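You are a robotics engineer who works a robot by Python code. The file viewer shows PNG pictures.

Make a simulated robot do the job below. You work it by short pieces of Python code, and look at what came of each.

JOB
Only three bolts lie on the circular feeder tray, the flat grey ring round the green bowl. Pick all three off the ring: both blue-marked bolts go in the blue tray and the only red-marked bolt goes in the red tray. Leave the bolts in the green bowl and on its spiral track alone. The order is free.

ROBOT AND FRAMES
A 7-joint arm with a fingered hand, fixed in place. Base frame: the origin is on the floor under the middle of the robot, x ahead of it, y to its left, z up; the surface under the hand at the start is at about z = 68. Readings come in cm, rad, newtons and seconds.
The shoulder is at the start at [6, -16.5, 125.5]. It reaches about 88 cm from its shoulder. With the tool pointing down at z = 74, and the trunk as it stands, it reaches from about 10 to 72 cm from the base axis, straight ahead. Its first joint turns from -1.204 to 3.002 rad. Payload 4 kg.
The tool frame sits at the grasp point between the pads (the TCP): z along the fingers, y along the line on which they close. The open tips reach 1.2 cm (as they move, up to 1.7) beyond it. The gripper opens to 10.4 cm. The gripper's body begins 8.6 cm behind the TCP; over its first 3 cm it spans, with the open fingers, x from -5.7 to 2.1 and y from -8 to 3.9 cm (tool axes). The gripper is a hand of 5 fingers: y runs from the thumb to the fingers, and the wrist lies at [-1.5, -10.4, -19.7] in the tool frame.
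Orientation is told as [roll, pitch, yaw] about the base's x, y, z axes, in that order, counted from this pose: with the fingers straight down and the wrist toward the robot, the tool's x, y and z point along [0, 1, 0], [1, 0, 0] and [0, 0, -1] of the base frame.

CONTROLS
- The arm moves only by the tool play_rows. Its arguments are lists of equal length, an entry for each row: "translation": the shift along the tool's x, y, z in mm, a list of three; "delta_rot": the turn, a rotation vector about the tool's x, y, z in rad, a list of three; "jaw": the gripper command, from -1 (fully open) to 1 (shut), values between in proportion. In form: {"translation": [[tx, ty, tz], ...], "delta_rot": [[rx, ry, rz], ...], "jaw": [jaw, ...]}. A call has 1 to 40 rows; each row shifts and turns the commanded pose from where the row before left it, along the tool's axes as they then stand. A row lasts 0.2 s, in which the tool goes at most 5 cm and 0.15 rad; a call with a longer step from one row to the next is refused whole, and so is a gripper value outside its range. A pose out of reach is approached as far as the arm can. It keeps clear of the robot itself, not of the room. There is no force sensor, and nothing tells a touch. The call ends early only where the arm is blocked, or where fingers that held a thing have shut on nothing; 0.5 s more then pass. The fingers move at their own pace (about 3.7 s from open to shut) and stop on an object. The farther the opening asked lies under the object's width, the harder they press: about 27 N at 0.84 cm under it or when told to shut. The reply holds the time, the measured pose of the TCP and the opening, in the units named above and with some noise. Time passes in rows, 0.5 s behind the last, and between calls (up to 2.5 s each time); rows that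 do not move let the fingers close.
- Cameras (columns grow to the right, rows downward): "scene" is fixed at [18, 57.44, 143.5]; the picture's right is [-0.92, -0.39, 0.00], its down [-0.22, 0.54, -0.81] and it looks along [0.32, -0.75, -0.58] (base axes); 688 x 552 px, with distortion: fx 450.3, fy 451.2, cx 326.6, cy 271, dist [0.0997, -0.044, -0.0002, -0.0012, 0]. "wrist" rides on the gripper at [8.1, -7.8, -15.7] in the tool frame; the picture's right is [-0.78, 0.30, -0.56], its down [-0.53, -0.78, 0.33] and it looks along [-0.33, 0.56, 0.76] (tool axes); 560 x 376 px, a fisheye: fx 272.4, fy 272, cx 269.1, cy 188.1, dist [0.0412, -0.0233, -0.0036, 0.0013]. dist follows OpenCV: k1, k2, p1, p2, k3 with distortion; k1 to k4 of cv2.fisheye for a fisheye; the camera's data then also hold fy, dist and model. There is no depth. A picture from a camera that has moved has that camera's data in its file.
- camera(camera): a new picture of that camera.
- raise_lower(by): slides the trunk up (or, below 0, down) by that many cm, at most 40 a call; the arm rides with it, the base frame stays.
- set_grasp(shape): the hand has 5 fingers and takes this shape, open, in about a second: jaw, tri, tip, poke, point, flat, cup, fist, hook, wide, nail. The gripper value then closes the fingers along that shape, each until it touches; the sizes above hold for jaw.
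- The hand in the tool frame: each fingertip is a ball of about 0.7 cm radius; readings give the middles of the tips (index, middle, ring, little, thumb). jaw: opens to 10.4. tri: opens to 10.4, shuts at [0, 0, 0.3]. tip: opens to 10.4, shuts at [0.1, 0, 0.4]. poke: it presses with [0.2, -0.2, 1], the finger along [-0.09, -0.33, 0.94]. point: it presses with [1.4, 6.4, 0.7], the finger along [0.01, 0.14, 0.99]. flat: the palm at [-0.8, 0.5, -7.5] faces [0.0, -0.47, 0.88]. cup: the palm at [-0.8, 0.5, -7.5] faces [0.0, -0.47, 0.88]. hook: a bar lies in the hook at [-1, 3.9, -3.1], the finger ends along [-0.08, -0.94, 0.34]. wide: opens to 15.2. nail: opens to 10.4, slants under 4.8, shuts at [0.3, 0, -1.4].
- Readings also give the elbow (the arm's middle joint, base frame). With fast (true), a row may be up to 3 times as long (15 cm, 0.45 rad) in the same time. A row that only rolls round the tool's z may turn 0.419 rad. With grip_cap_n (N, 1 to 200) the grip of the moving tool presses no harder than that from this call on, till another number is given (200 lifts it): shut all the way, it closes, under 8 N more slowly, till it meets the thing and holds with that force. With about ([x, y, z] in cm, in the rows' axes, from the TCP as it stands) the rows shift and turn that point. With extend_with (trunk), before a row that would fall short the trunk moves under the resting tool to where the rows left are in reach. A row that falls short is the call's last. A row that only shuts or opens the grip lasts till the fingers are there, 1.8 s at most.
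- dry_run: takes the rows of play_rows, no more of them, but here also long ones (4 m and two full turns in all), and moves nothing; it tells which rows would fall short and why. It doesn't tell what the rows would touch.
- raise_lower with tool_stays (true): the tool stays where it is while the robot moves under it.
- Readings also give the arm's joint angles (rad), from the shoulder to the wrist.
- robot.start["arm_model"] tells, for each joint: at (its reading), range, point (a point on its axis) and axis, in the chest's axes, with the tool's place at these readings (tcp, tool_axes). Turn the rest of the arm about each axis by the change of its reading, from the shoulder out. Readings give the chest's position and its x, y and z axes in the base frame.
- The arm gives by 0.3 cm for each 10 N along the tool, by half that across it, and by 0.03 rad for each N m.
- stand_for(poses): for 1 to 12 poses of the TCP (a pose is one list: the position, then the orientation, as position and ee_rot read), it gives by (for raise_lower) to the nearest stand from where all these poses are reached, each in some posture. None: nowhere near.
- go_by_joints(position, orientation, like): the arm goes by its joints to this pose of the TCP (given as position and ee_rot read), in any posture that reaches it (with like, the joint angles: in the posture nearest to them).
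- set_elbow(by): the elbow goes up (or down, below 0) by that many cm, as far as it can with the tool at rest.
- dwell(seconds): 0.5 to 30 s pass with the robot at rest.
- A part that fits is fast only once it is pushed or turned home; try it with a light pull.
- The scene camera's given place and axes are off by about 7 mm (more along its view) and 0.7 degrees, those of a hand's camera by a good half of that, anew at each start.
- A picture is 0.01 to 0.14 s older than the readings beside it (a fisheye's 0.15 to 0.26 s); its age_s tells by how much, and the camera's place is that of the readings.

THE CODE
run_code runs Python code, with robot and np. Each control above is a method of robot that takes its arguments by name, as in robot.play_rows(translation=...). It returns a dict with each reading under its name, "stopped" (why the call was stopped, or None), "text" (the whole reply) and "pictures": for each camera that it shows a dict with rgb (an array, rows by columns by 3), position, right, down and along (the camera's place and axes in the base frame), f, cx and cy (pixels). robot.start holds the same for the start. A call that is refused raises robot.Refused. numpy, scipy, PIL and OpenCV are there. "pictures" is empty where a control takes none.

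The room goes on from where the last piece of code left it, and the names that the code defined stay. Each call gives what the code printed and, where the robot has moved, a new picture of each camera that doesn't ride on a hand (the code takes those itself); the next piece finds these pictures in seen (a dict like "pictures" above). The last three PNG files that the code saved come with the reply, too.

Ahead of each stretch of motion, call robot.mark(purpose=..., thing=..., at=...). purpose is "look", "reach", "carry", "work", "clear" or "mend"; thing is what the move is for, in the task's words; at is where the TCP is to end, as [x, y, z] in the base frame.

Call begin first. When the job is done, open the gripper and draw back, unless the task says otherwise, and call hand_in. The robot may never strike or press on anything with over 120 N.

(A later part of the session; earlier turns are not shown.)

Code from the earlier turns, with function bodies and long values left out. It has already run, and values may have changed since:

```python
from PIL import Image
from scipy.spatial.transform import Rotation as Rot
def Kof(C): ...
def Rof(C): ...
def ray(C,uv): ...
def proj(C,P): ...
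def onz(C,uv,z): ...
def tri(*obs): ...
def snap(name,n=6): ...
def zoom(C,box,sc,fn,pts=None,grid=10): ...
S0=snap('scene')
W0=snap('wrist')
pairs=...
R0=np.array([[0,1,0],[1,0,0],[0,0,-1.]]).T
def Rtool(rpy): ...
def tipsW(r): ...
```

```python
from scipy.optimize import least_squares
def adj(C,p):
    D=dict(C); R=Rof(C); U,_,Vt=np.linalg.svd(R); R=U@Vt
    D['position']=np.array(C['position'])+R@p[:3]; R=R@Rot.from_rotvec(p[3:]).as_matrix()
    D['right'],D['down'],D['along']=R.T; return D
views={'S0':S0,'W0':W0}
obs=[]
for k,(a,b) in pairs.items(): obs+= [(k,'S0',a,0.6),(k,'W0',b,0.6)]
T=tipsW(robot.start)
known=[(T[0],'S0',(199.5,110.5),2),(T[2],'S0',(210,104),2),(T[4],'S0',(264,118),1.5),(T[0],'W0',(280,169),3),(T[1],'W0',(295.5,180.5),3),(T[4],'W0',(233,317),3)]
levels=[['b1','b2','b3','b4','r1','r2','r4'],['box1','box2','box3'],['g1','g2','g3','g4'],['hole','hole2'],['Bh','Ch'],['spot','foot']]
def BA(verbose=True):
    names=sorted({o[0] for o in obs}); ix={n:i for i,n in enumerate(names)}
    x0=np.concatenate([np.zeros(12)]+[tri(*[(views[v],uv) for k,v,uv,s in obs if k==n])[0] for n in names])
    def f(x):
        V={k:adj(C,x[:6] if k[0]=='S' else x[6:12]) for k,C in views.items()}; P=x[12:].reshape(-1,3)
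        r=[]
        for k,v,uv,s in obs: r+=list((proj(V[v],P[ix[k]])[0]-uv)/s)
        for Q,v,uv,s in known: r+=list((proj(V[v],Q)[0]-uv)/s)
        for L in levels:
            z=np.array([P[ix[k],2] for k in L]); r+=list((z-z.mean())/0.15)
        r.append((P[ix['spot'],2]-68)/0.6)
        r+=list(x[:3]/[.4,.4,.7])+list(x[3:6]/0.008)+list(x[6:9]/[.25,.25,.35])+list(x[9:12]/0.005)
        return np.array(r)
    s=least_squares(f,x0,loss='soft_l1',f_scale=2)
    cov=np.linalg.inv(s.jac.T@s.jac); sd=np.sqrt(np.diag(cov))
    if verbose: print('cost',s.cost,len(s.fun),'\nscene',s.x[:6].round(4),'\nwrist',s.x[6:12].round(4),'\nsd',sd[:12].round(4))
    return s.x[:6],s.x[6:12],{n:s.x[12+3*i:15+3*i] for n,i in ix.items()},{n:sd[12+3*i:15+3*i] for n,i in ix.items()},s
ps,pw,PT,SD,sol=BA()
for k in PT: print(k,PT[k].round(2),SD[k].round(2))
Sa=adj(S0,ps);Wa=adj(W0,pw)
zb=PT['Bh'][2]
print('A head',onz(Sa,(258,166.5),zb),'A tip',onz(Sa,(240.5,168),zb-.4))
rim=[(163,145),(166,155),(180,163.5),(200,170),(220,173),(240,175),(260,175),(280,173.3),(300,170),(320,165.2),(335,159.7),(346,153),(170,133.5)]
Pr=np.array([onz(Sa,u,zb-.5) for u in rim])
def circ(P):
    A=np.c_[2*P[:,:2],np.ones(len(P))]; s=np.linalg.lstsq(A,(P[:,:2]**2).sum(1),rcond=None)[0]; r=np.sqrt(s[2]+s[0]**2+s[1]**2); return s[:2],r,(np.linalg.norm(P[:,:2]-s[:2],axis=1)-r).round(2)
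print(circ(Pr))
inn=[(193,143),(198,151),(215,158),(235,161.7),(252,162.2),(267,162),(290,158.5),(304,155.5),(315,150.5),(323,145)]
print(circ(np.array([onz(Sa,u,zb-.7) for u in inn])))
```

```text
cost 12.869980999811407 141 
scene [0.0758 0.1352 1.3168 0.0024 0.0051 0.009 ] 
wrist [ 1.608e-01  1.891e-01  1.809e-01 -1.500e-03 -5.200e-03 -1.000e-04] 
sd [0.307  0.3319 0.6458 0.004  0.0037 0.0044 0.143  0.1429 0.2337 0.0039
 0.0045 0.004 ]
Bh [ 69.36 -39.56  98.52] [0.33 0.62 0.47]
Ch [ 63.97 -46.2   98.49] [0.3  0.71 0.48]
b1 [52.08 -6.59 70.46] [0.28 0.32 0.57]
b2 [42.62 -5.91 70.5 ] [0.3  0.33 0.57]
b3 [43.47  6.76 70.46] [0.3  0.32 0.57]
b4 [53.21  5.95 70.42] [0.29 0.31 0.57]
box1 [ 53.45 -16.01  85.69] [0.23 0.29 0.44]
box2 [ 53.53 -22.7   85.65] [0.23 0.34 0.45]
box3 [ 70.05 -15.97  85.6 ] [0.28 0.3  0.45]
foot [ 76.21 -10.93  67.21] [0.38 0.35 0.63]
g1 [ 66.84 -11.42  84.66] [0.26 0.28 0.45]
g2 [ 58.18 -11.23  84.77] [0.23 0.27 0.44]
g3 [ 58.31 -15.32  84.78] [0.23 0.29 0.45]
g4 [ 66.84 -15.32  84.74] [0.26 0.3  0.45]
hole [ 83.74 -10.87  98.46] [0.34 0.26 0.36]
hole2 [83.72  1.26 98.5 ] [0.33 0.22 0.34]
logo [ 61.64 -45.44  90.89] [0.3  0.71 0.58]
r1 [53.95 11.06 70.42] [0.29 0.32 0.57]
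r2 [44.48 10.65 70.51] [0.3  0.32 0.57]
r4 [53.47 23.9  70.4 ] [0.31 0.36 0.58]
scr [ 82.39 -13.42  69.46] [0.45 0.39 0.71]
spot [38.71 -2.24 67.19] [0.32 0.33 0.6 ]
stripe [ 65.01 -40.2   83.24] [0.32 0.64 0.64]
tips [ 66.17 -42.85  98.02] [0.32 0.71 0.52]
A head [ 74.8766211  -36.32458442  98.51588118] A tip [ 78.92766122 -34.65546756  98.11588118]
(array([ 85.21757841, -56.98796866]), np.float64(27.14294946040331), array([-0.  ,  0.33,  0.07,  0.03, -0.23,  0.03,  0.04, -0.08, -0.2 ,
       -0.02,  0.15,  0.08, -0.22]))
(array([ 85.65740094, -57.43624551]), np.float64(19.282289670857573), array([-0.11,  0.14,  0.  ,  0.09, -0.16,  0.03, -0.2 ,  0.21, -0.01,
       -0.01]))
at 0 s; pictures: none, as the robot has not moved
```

```python
zt=67.3
for n,u in dict(colbase1=(379,241),colbase2=(409.5,247),colbase3=(418.5,228),colfoot1=(388,236),colfoot2=(407,239)).items(): print(n,onz(Sa,u,zt+.5).round(1))
# lamp near edge: intersect planes
def plane(C,u1,u2):
    o,d1=ray(C,u1);_,d2=ray(C,u2);n=np.cross(d1,d2);return n/np.linalg.norm(n),o
n2,o2=plane(Wa,(383.5,330),(376,368))
for u in [(307,136.5),(340,141),(368,145)]:
    o,d=ray(Sa,u); print('lamp',(o+d*((o2-o)@n2)/(d@n2)).round(1))
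for u in [(335,49),(335,30),(397,114),(378,36)]:
    o,d=ray(Sa,u); print('cam',u,(o+d*(-60-o[1])/d[1]).round(1))
cen=np.array([85.5,-57.2])
for u in [(240,144.5),(260,145.5),(280,144),(300,140.5)]:
    o,d=ray(Sa,u); ts=np.arange(90,150,.05); P=o+ts[:,None]*d; i=np.argmax(np.linalg.norm(P[:,:2]-cen,axis=1)<18.6); print('bowl top',P[i].round(1))
poses=dict(A=[76.3,-35.7,97,0,0,np.radians(-67)],B=[68.2,-40.7,97,0,0,np.radians(-44)],C=[64.8,-44.9,97,0,0,np.radians(-33)],bt=[47.8,0,69,0,0,0],rt=[49,17.3,69,0,0,0])
for k,p in poses.items(): print(k,robot.stand_for(poses=[p])['text'])
print(robot.stand_for(poses=list(poses.values()))['text'])
zoom(S0,(270,0,470,150),7,'a.png')
```

```text
colbase1 [ 49.3 -62.5  67.8]
colbase2 [ 39.6 -62.5  67.8]
colbase3 [ 39.6 -75.1  67.8]
colfoot1 [ 47.5 -66.5  67.8]
colfoot2 [ 41.4 -66.9  67.8]
lamp [ 67.5 -50.1 102.6]
lamp [ 58.3 -50.1 102.6]
lamp [ 50.9 -50.4 102.4]
cam (335, 49) [ 63.7 -60.  121.5]
cam (335, 30) [ 63.7 -60.  125.5]
cam (397, 114) [ 46.5 -60.  107.7]
cam (378, 36) [ 52.8 -60.  124.8]
bowl top [ 81.2 -39.1 102.2]
bowl top [ 76.5 -41.  102. ]
bowl top [ 72.4 -44.  102. ]
bowl top [ 69.  -48.7 101.8]
A by: None
B by: -10.0
C by: -10.0
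bt by: 0.0
rt by: -10.0
by: None
at 0 s; pictures: scene, a.png
```

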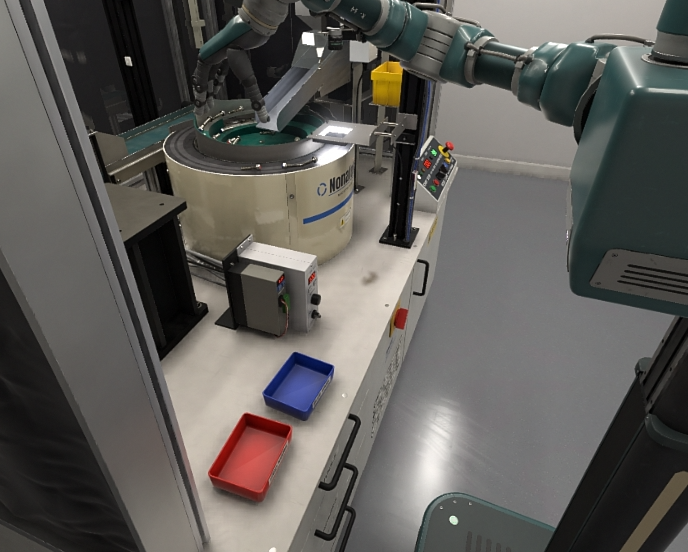

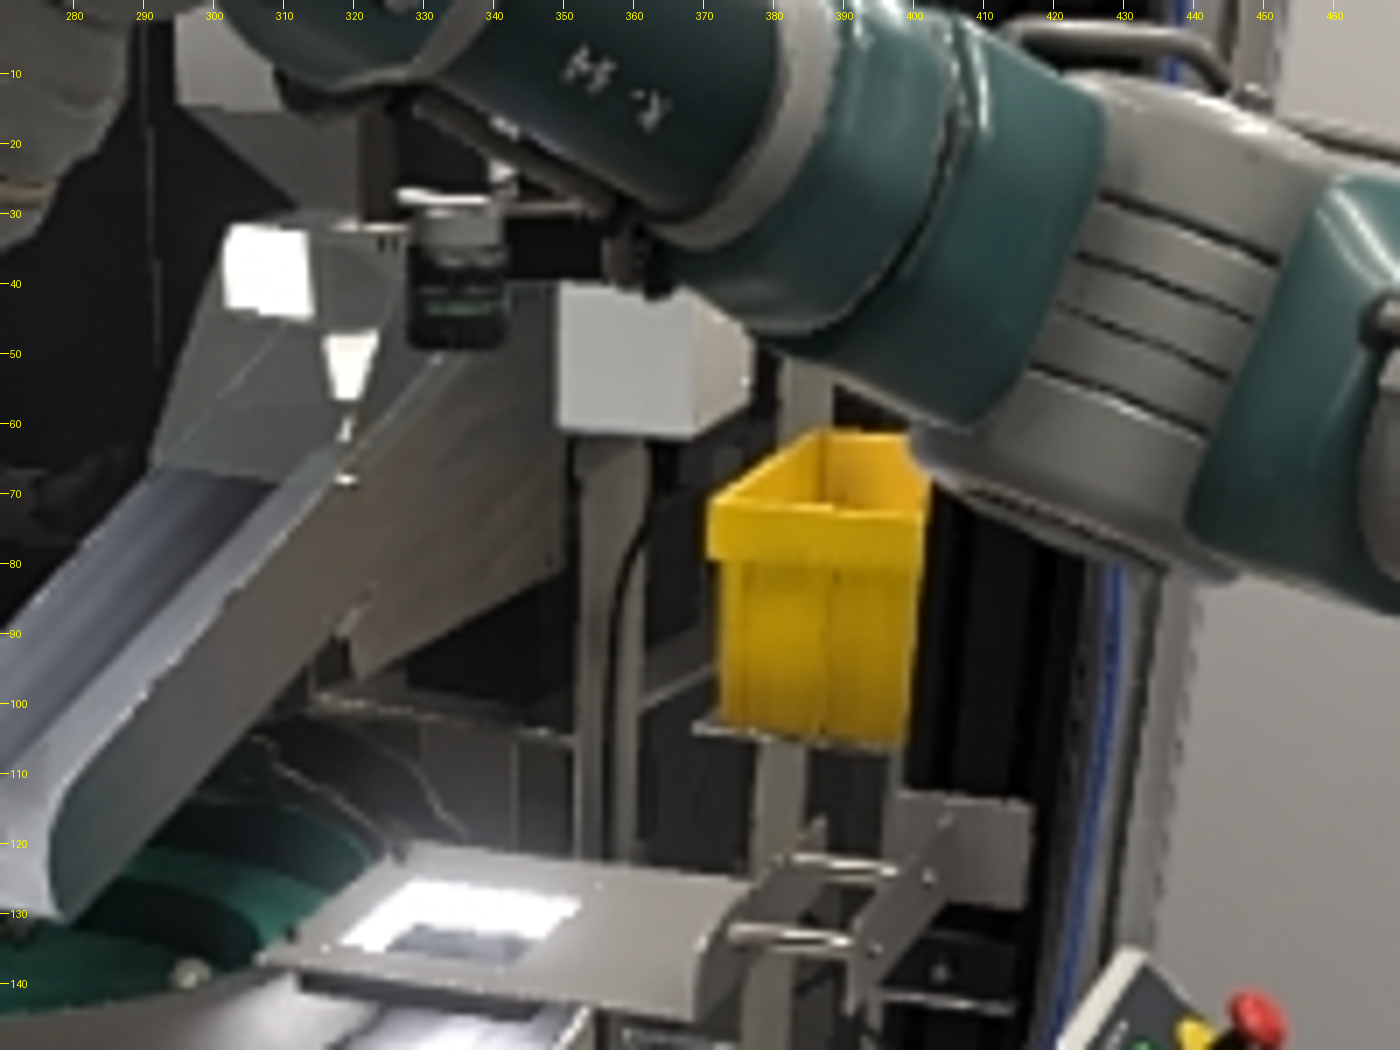

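```python
robot.mark(purpose='reach',thing='blue-marked bolt on the ring',at=[68.2,-40.7,97.5])
r=robot.set_grasp(shape='nail'); print(r['text'])
S1=snap('scene');W1=snap('wrist')
zoom(adj(S1,ps),(180,0,300,130),8,'a.png',pts=proj(adj(S1,ps),tipsW(r)))
zoom(adj(W1,pw),(160,100,460,376),4,'b.png',pts=proj(adj(W1,pw),tipsW(r)),grid=20)
for yaw in (-67,-60,-55,-50):
  for roll in (0,-8,-15,8,15):
    print(yaw,roll,robot.stand_for(poses=[[76.3,-35.7,97,np.radians(roll),0,np.radians(yaw)]])['text'],end=' | ')
  print()
```

```text
time_s: 0.9
position: [61.97, -8.7, 120.3]
ee_rot: [0.001, 0.002, 0.001]
opening: 10.32
shape: nail
fingertips: [[0.08, 5.74, 0.33], [-0.9, -0.41, -4.19], [-2.45, -0.76, -5.03], [-3.65, -0.89, -5.61], [0.06, -5.9, 0.26]]
joint angles: [1.604, 0.604, -1.171, 1.641, -2.063, 1.621, -2.22]
elbow: [35.1, -34.27, 127.49]
trunk travel left (down, up): [-75.0, 16.0]
chest position: [0.43, -0.33, 125.49]
chest axes: [[1.0, 0.0001, -0.003], [-0.0001, 1.0, 0.0022], [0.003, -0.0022, 1.0]]
-67 0 by: None | -67 -8 by: None | -67 -15 by: None | -67 8 by: None | -67 15 by: -10.0 | 
-60 0 by: None | -60 -8 by: None | -60 -15 by: None | -60 8 by: -10.0 | -60 15 by: -10.0 | 
-55 0 by: None | -55 -8 by: None | -55 -15 by: None | -55 8 by: -10.0 | -55 15 by: -10.0 | 
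-50 0 by: None | -50 -8 by: None | -50 -15 by: None | -50 8 by: -10.0 | -50 15 by: -10.0 |
at 1 s; pictures: scene, a.png, b.png
```

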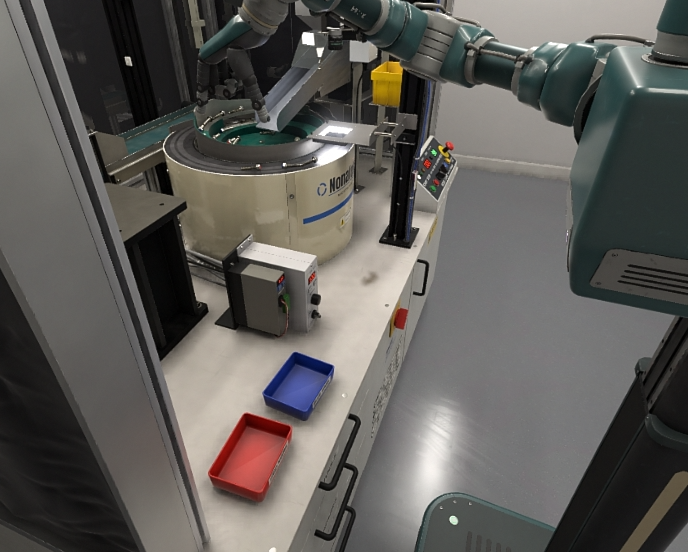

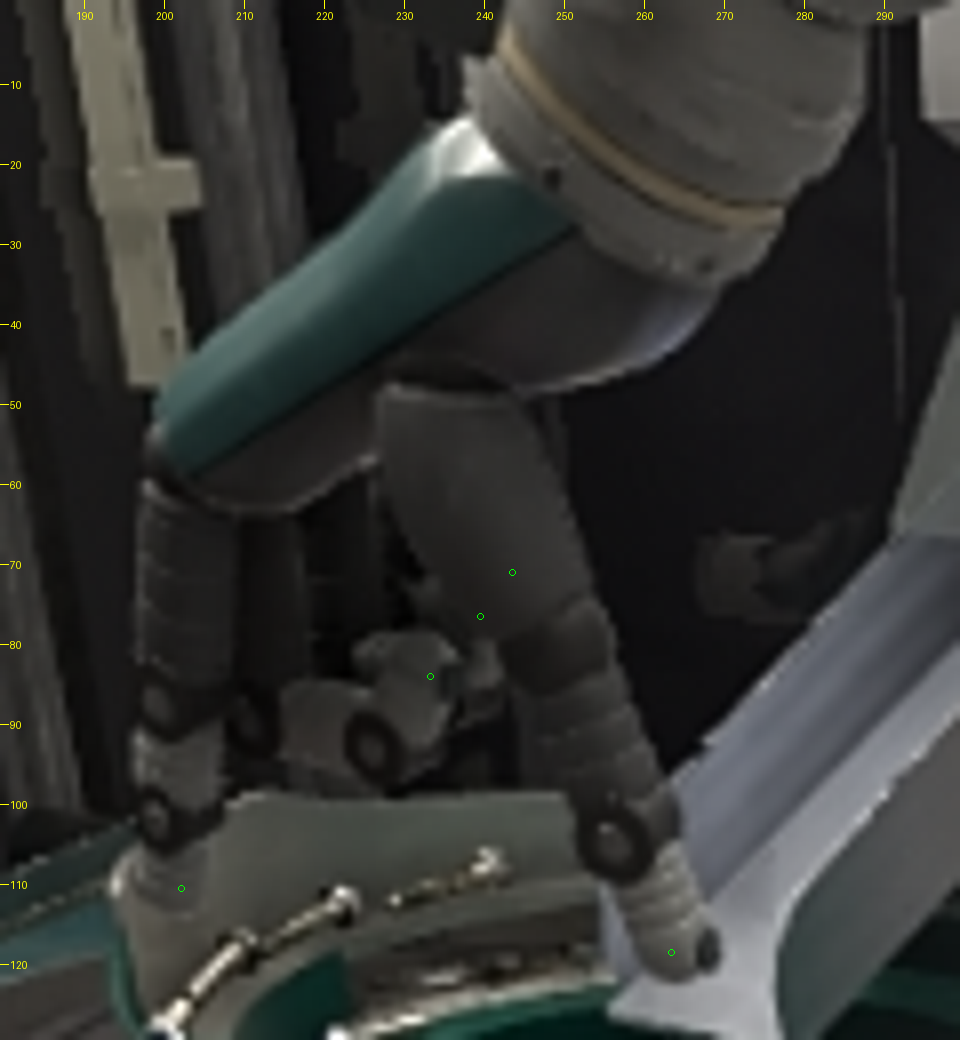

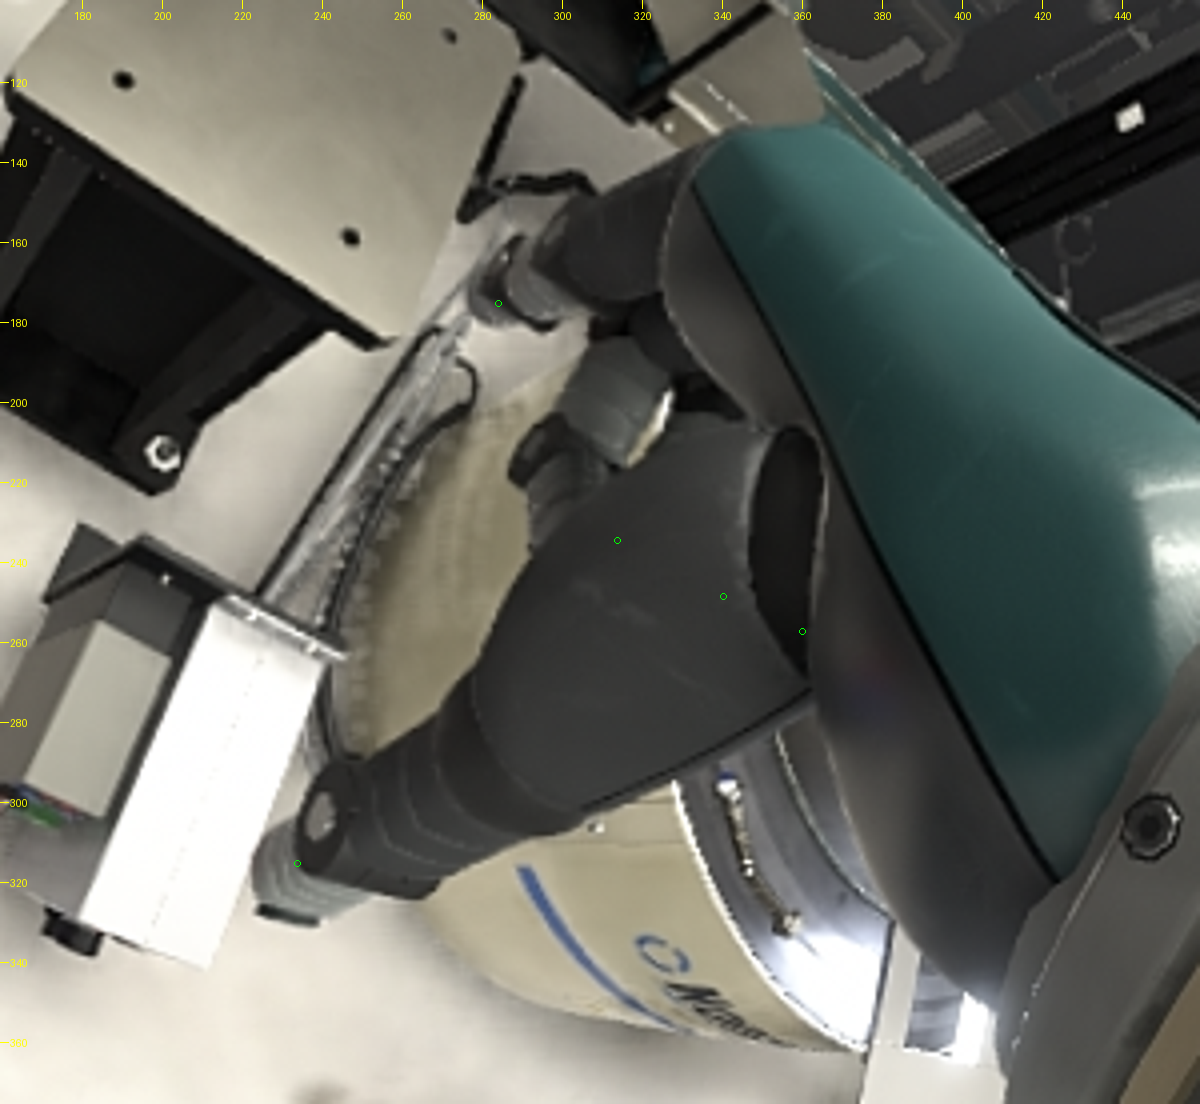

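```python
from scipy.spatial.transform import Slerp
from scipy.interpolate import PchipInterpolator
def Rd(roll,pitch,yaw): return Rtool(np.radians([roll,pitch,yaw]))
def jw(op): return float(np.clip(1-2*op/10.4,-1,1))
def rows_from(p,R,PP,RR):
    tr=[];dr=[]
    for P,Q in zip(PP,RR):
        tr.append((R.T@(P-p)*10).tolist()); dr.append(Rot.from_matrix(R.T@Q).as_rotvec().tolist()); p,R=P,Q
    return tr,dr
def plan(r,wps,vmax=4.0,wmax=0.12,nmin=2,ramp=2):
    p=np.array(r['position'],float);R=Rtool(r['ee_rot'])
    Ps=np.array([p]+[np.array(w[0],float) for w in wps]);Rs=Rot.from_matrix([R]+[w[1] for w in wps])
    c=[max(np.linalg.norm(Ps[i+1]-Ps[i])/(wps[i][2] if len(wps[i])>2 else vmax),(Rs[i].inv()*Rs[i+1]).magnitude()/wmax,1e-3) for i in range(len(wps))]
    s=np.r_[0,np.cumsum(c)]; f=PchipInterpolator(s,Ps); sl=Slerp(s,Rs)
    n=nmin
    while True:
        wt=np.array([min(1,(i+1)/(ramp+1),(n-i)/(ramp+1)) for i in range(n)])
        if wt.sum()>=s[-1]:
            u=np.minimum(np.cumsum(wt)/wt.sum()*s[-1],s[-1]); PP=f(u);RR=sl(u).as_matrix()
            tr,dr=rows_from(p,R,PP,RR)
            if np.linalg.norm(tr,axis=1).max()<49 and np.linalg.norm(dr,axis=1).max()<0.148: return tr,dr,PP,RR
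        n+=1
def go(wps,jaw,dry=False,cap=None,**k):
    global r
    tr,dr,PP,RR=plan(r,wps,**k); J=[jaw]*len(tr)
    d=robot.dry_run(translation=tr,delta_rot=dr,jaw=J)
    if dry: print(len(tr),d['text']); return PP
    kw={} if cap is None else {'grip_cap_n':cap}
    r=robot.play_rows(translation=tr,delta_rot=dr,jaw=J,**kw); print(len(tr),'rows');print(r['text']); return r
r=robot.raise_lower(by=-10); print(r['text'])
print(go([([68.0,-40.5,105],Rd(0,0,-44))],jw(2.3),dry=True,nmin=13).round(1))
```

```text
time_s: 2.8
position: [62.01, -8.6, 110.43]
ee_rot: [0.001, 0.002, 0.001]
opening: 10.38
shape: nail
fingertips: [[0.1, 5.79, 0.22], [-0.9, -0.35, -4.74], [-2.5, -0.74, -5.45], [-3.62, -0.91, -6.25], [-0.07, -6.01, 0.13]]
joint angles: [1.611, 0.604, -1.175, 1.637, -2.058, 1.62, -2.222]
elbow: [34.86, -34.21, 117.04]
trunk travel left (down, up): [-65.0, 26.0]
chest position: [0.38, -0.3, 115.35]
chest axes: [[1.0, 0.0, -0.0029], [0.0, 1.0, 0.0022], [0.0029, -0.0022, 1.0]]
13 every row is in reach
fingertips at the last pose, as now bent (base frame): [[72.1, -44.4, 104.8], [66.9, -40.8, 109.7], [65.6, -41.8, 110.5], [64.7, -42.5, 111.2], [63.5, -36.3, 104.8]]
[[ 62.2  -9.6 110.3]
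 [ 62.6 -11.5 109.9]
 [ 63.1 -14.4 109.4]
 [ 63.6 -17.3 108.9]
 [ 64.2 -20.2 108.5]
 [ 64.7 -23.1 108. ]
 [ 65.3 -26.  107.5]
 [ 65.8 -28.9 107. ]
 [ 66.4 -31.8 106.5]
 [ 66.9 -34.7 106. ]
 [ 67.5 -37.6 105.5]
 [ 67.8 -39.5 105.2]
 [ 68.  -40.5 105. ]]
at 3 s; pictures: scene
```

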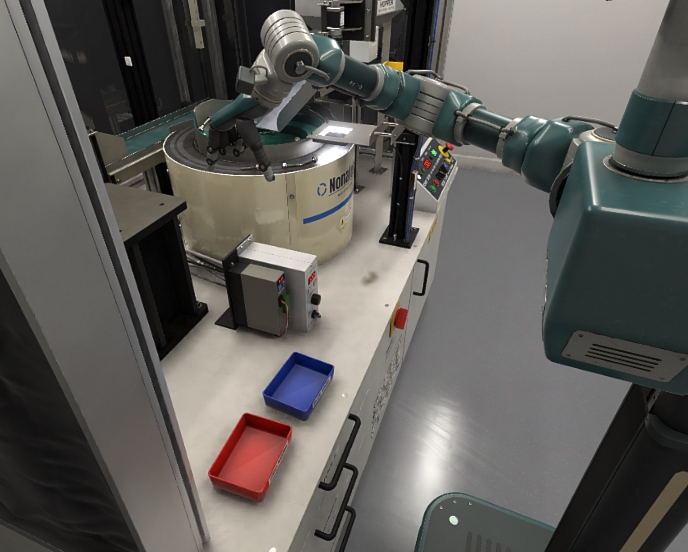

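```python
r2=r; S2=snap('scene');W2=snap('wrist')
go([([68.0,-40.5,104.5],Rd(0,0,-44))],jw(2.3),nmin=14)
r3=r; S3=snap('scene');W3=snap('wrist')
zoom(adj(S3,ps),(220,60,380,190),8,'a.png',pts=proj(adj(S3,ps),tipsW(r)))
zoom(adj(W3,pw),(100,120,400,376),5,'b.png',pts=proj(adj(W3,pw),list(tipsW(r))+[PT['Bh'],PT['Ch'],PT['tips']]),grid=20)
Image.fromarray(W3['rgb']).resize((1400,940),Image.LANCZOS).save('c.png')
```

```text
14 rows
time_s: 6.8
position: [67.84, -40.33, 104.43]
ee_rot: [0.001, 0.002, -0.766]
opening: 2.32
shape: nail
fingertips: [[0.26, 1.86, -1.41], [-0.9, -0.35, -4.74], [-2.5, -0.74, -5.45], [-3.72, -0.75, -6.17], [0.19, -1.9, -1.49]]
joint angles: [1.55, 0.88, -1.237, 1.215, -2.26, 1.527, -2.136]
elbow: [29.03, -41.34, 115.2]
joints allow a turn about the tool's z of: [1.047, -0.698]
trunk travel left (down, up): [-65.0, 26.0]
chest position: [0.38, -0.49, 115.34]
chest axes: [[1.0, 0.0, -0.003], [0.0, 1.0, 0.0034], [0.003, -0.0034, 1.0]]
at 7 s; pictures: scene, a.png, b.png, c.png
```

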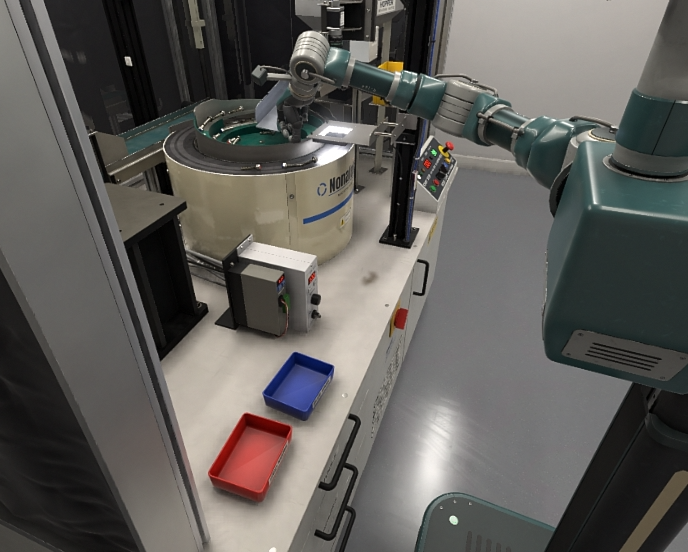

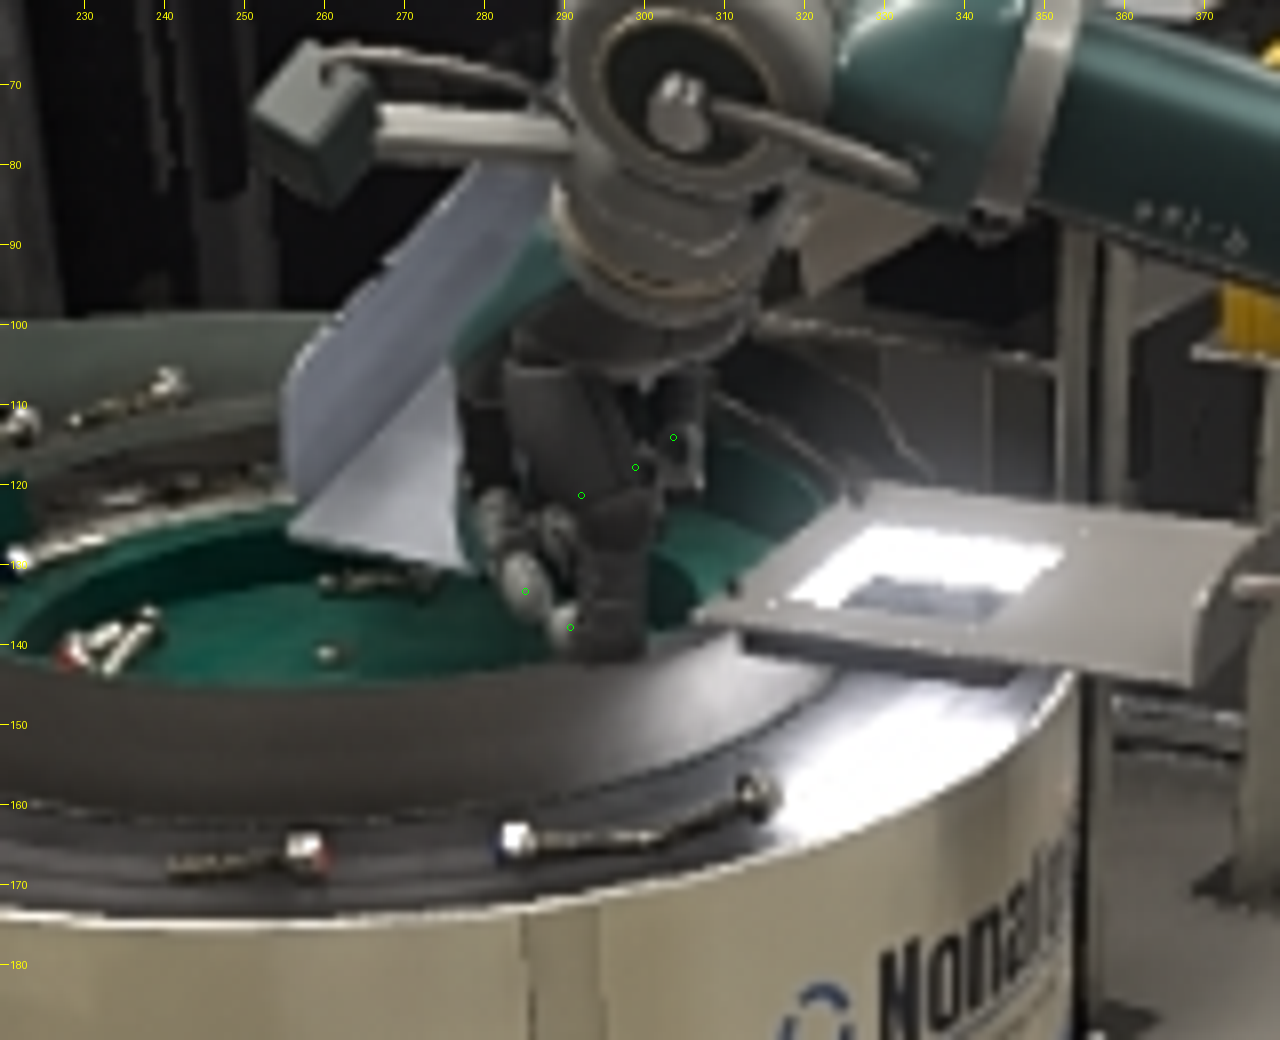

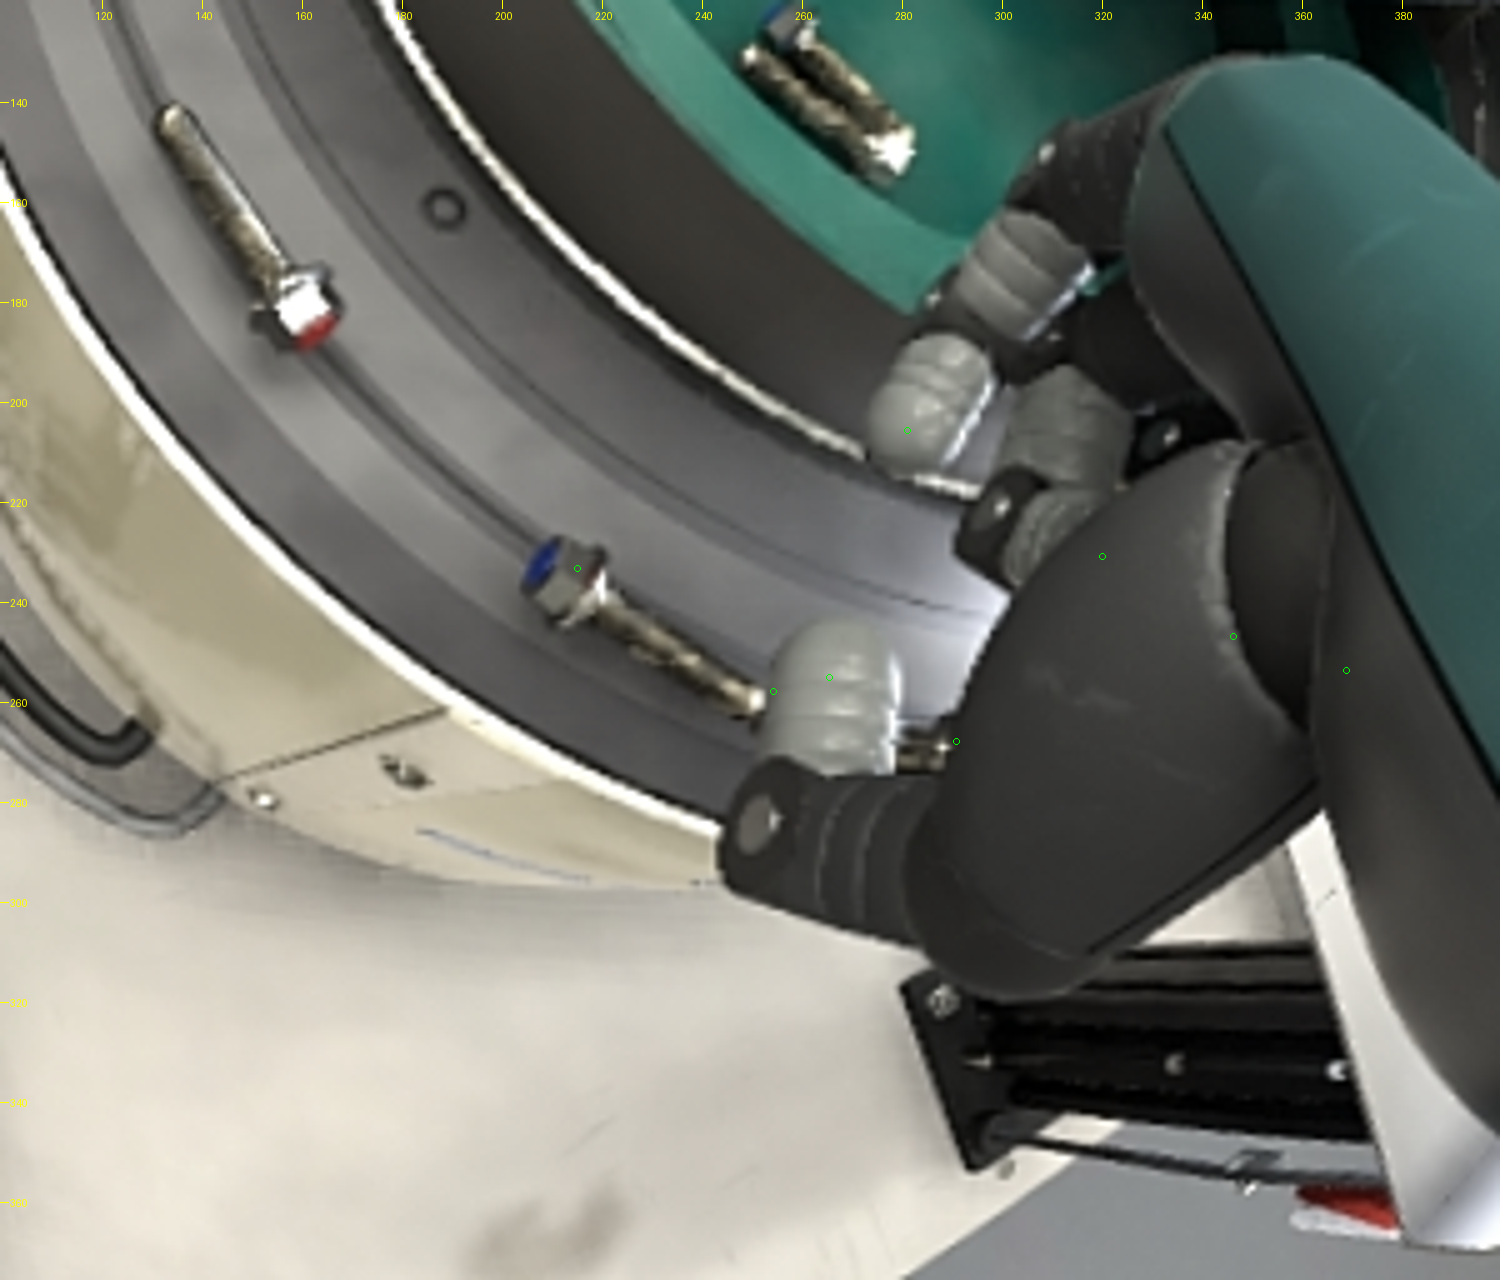

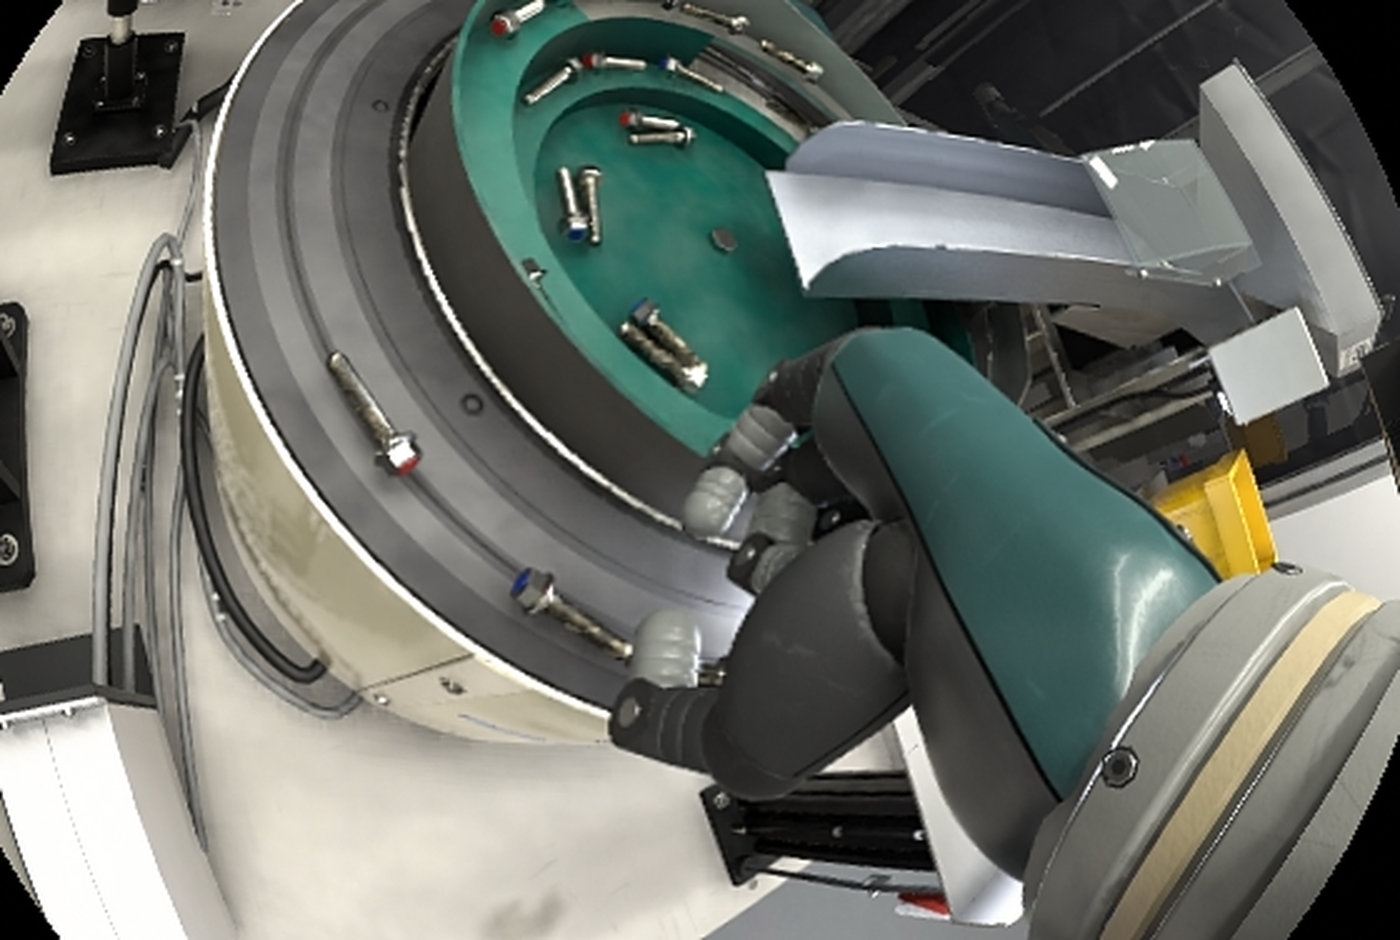

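```python
W2a=adj(W2,pw)
zoom(W2a,(270,230,450,376),8,'a.png',pts=proj(W2a,[PT[k] for k in PT]))
zoom(W3,(120,130,300,290),8,'b.png')
zoom(adj(W3,pw),(180,0,340,170),7,'c.png')
```

```text
at 7 s; pictures: a.png, b.png, c.png
```

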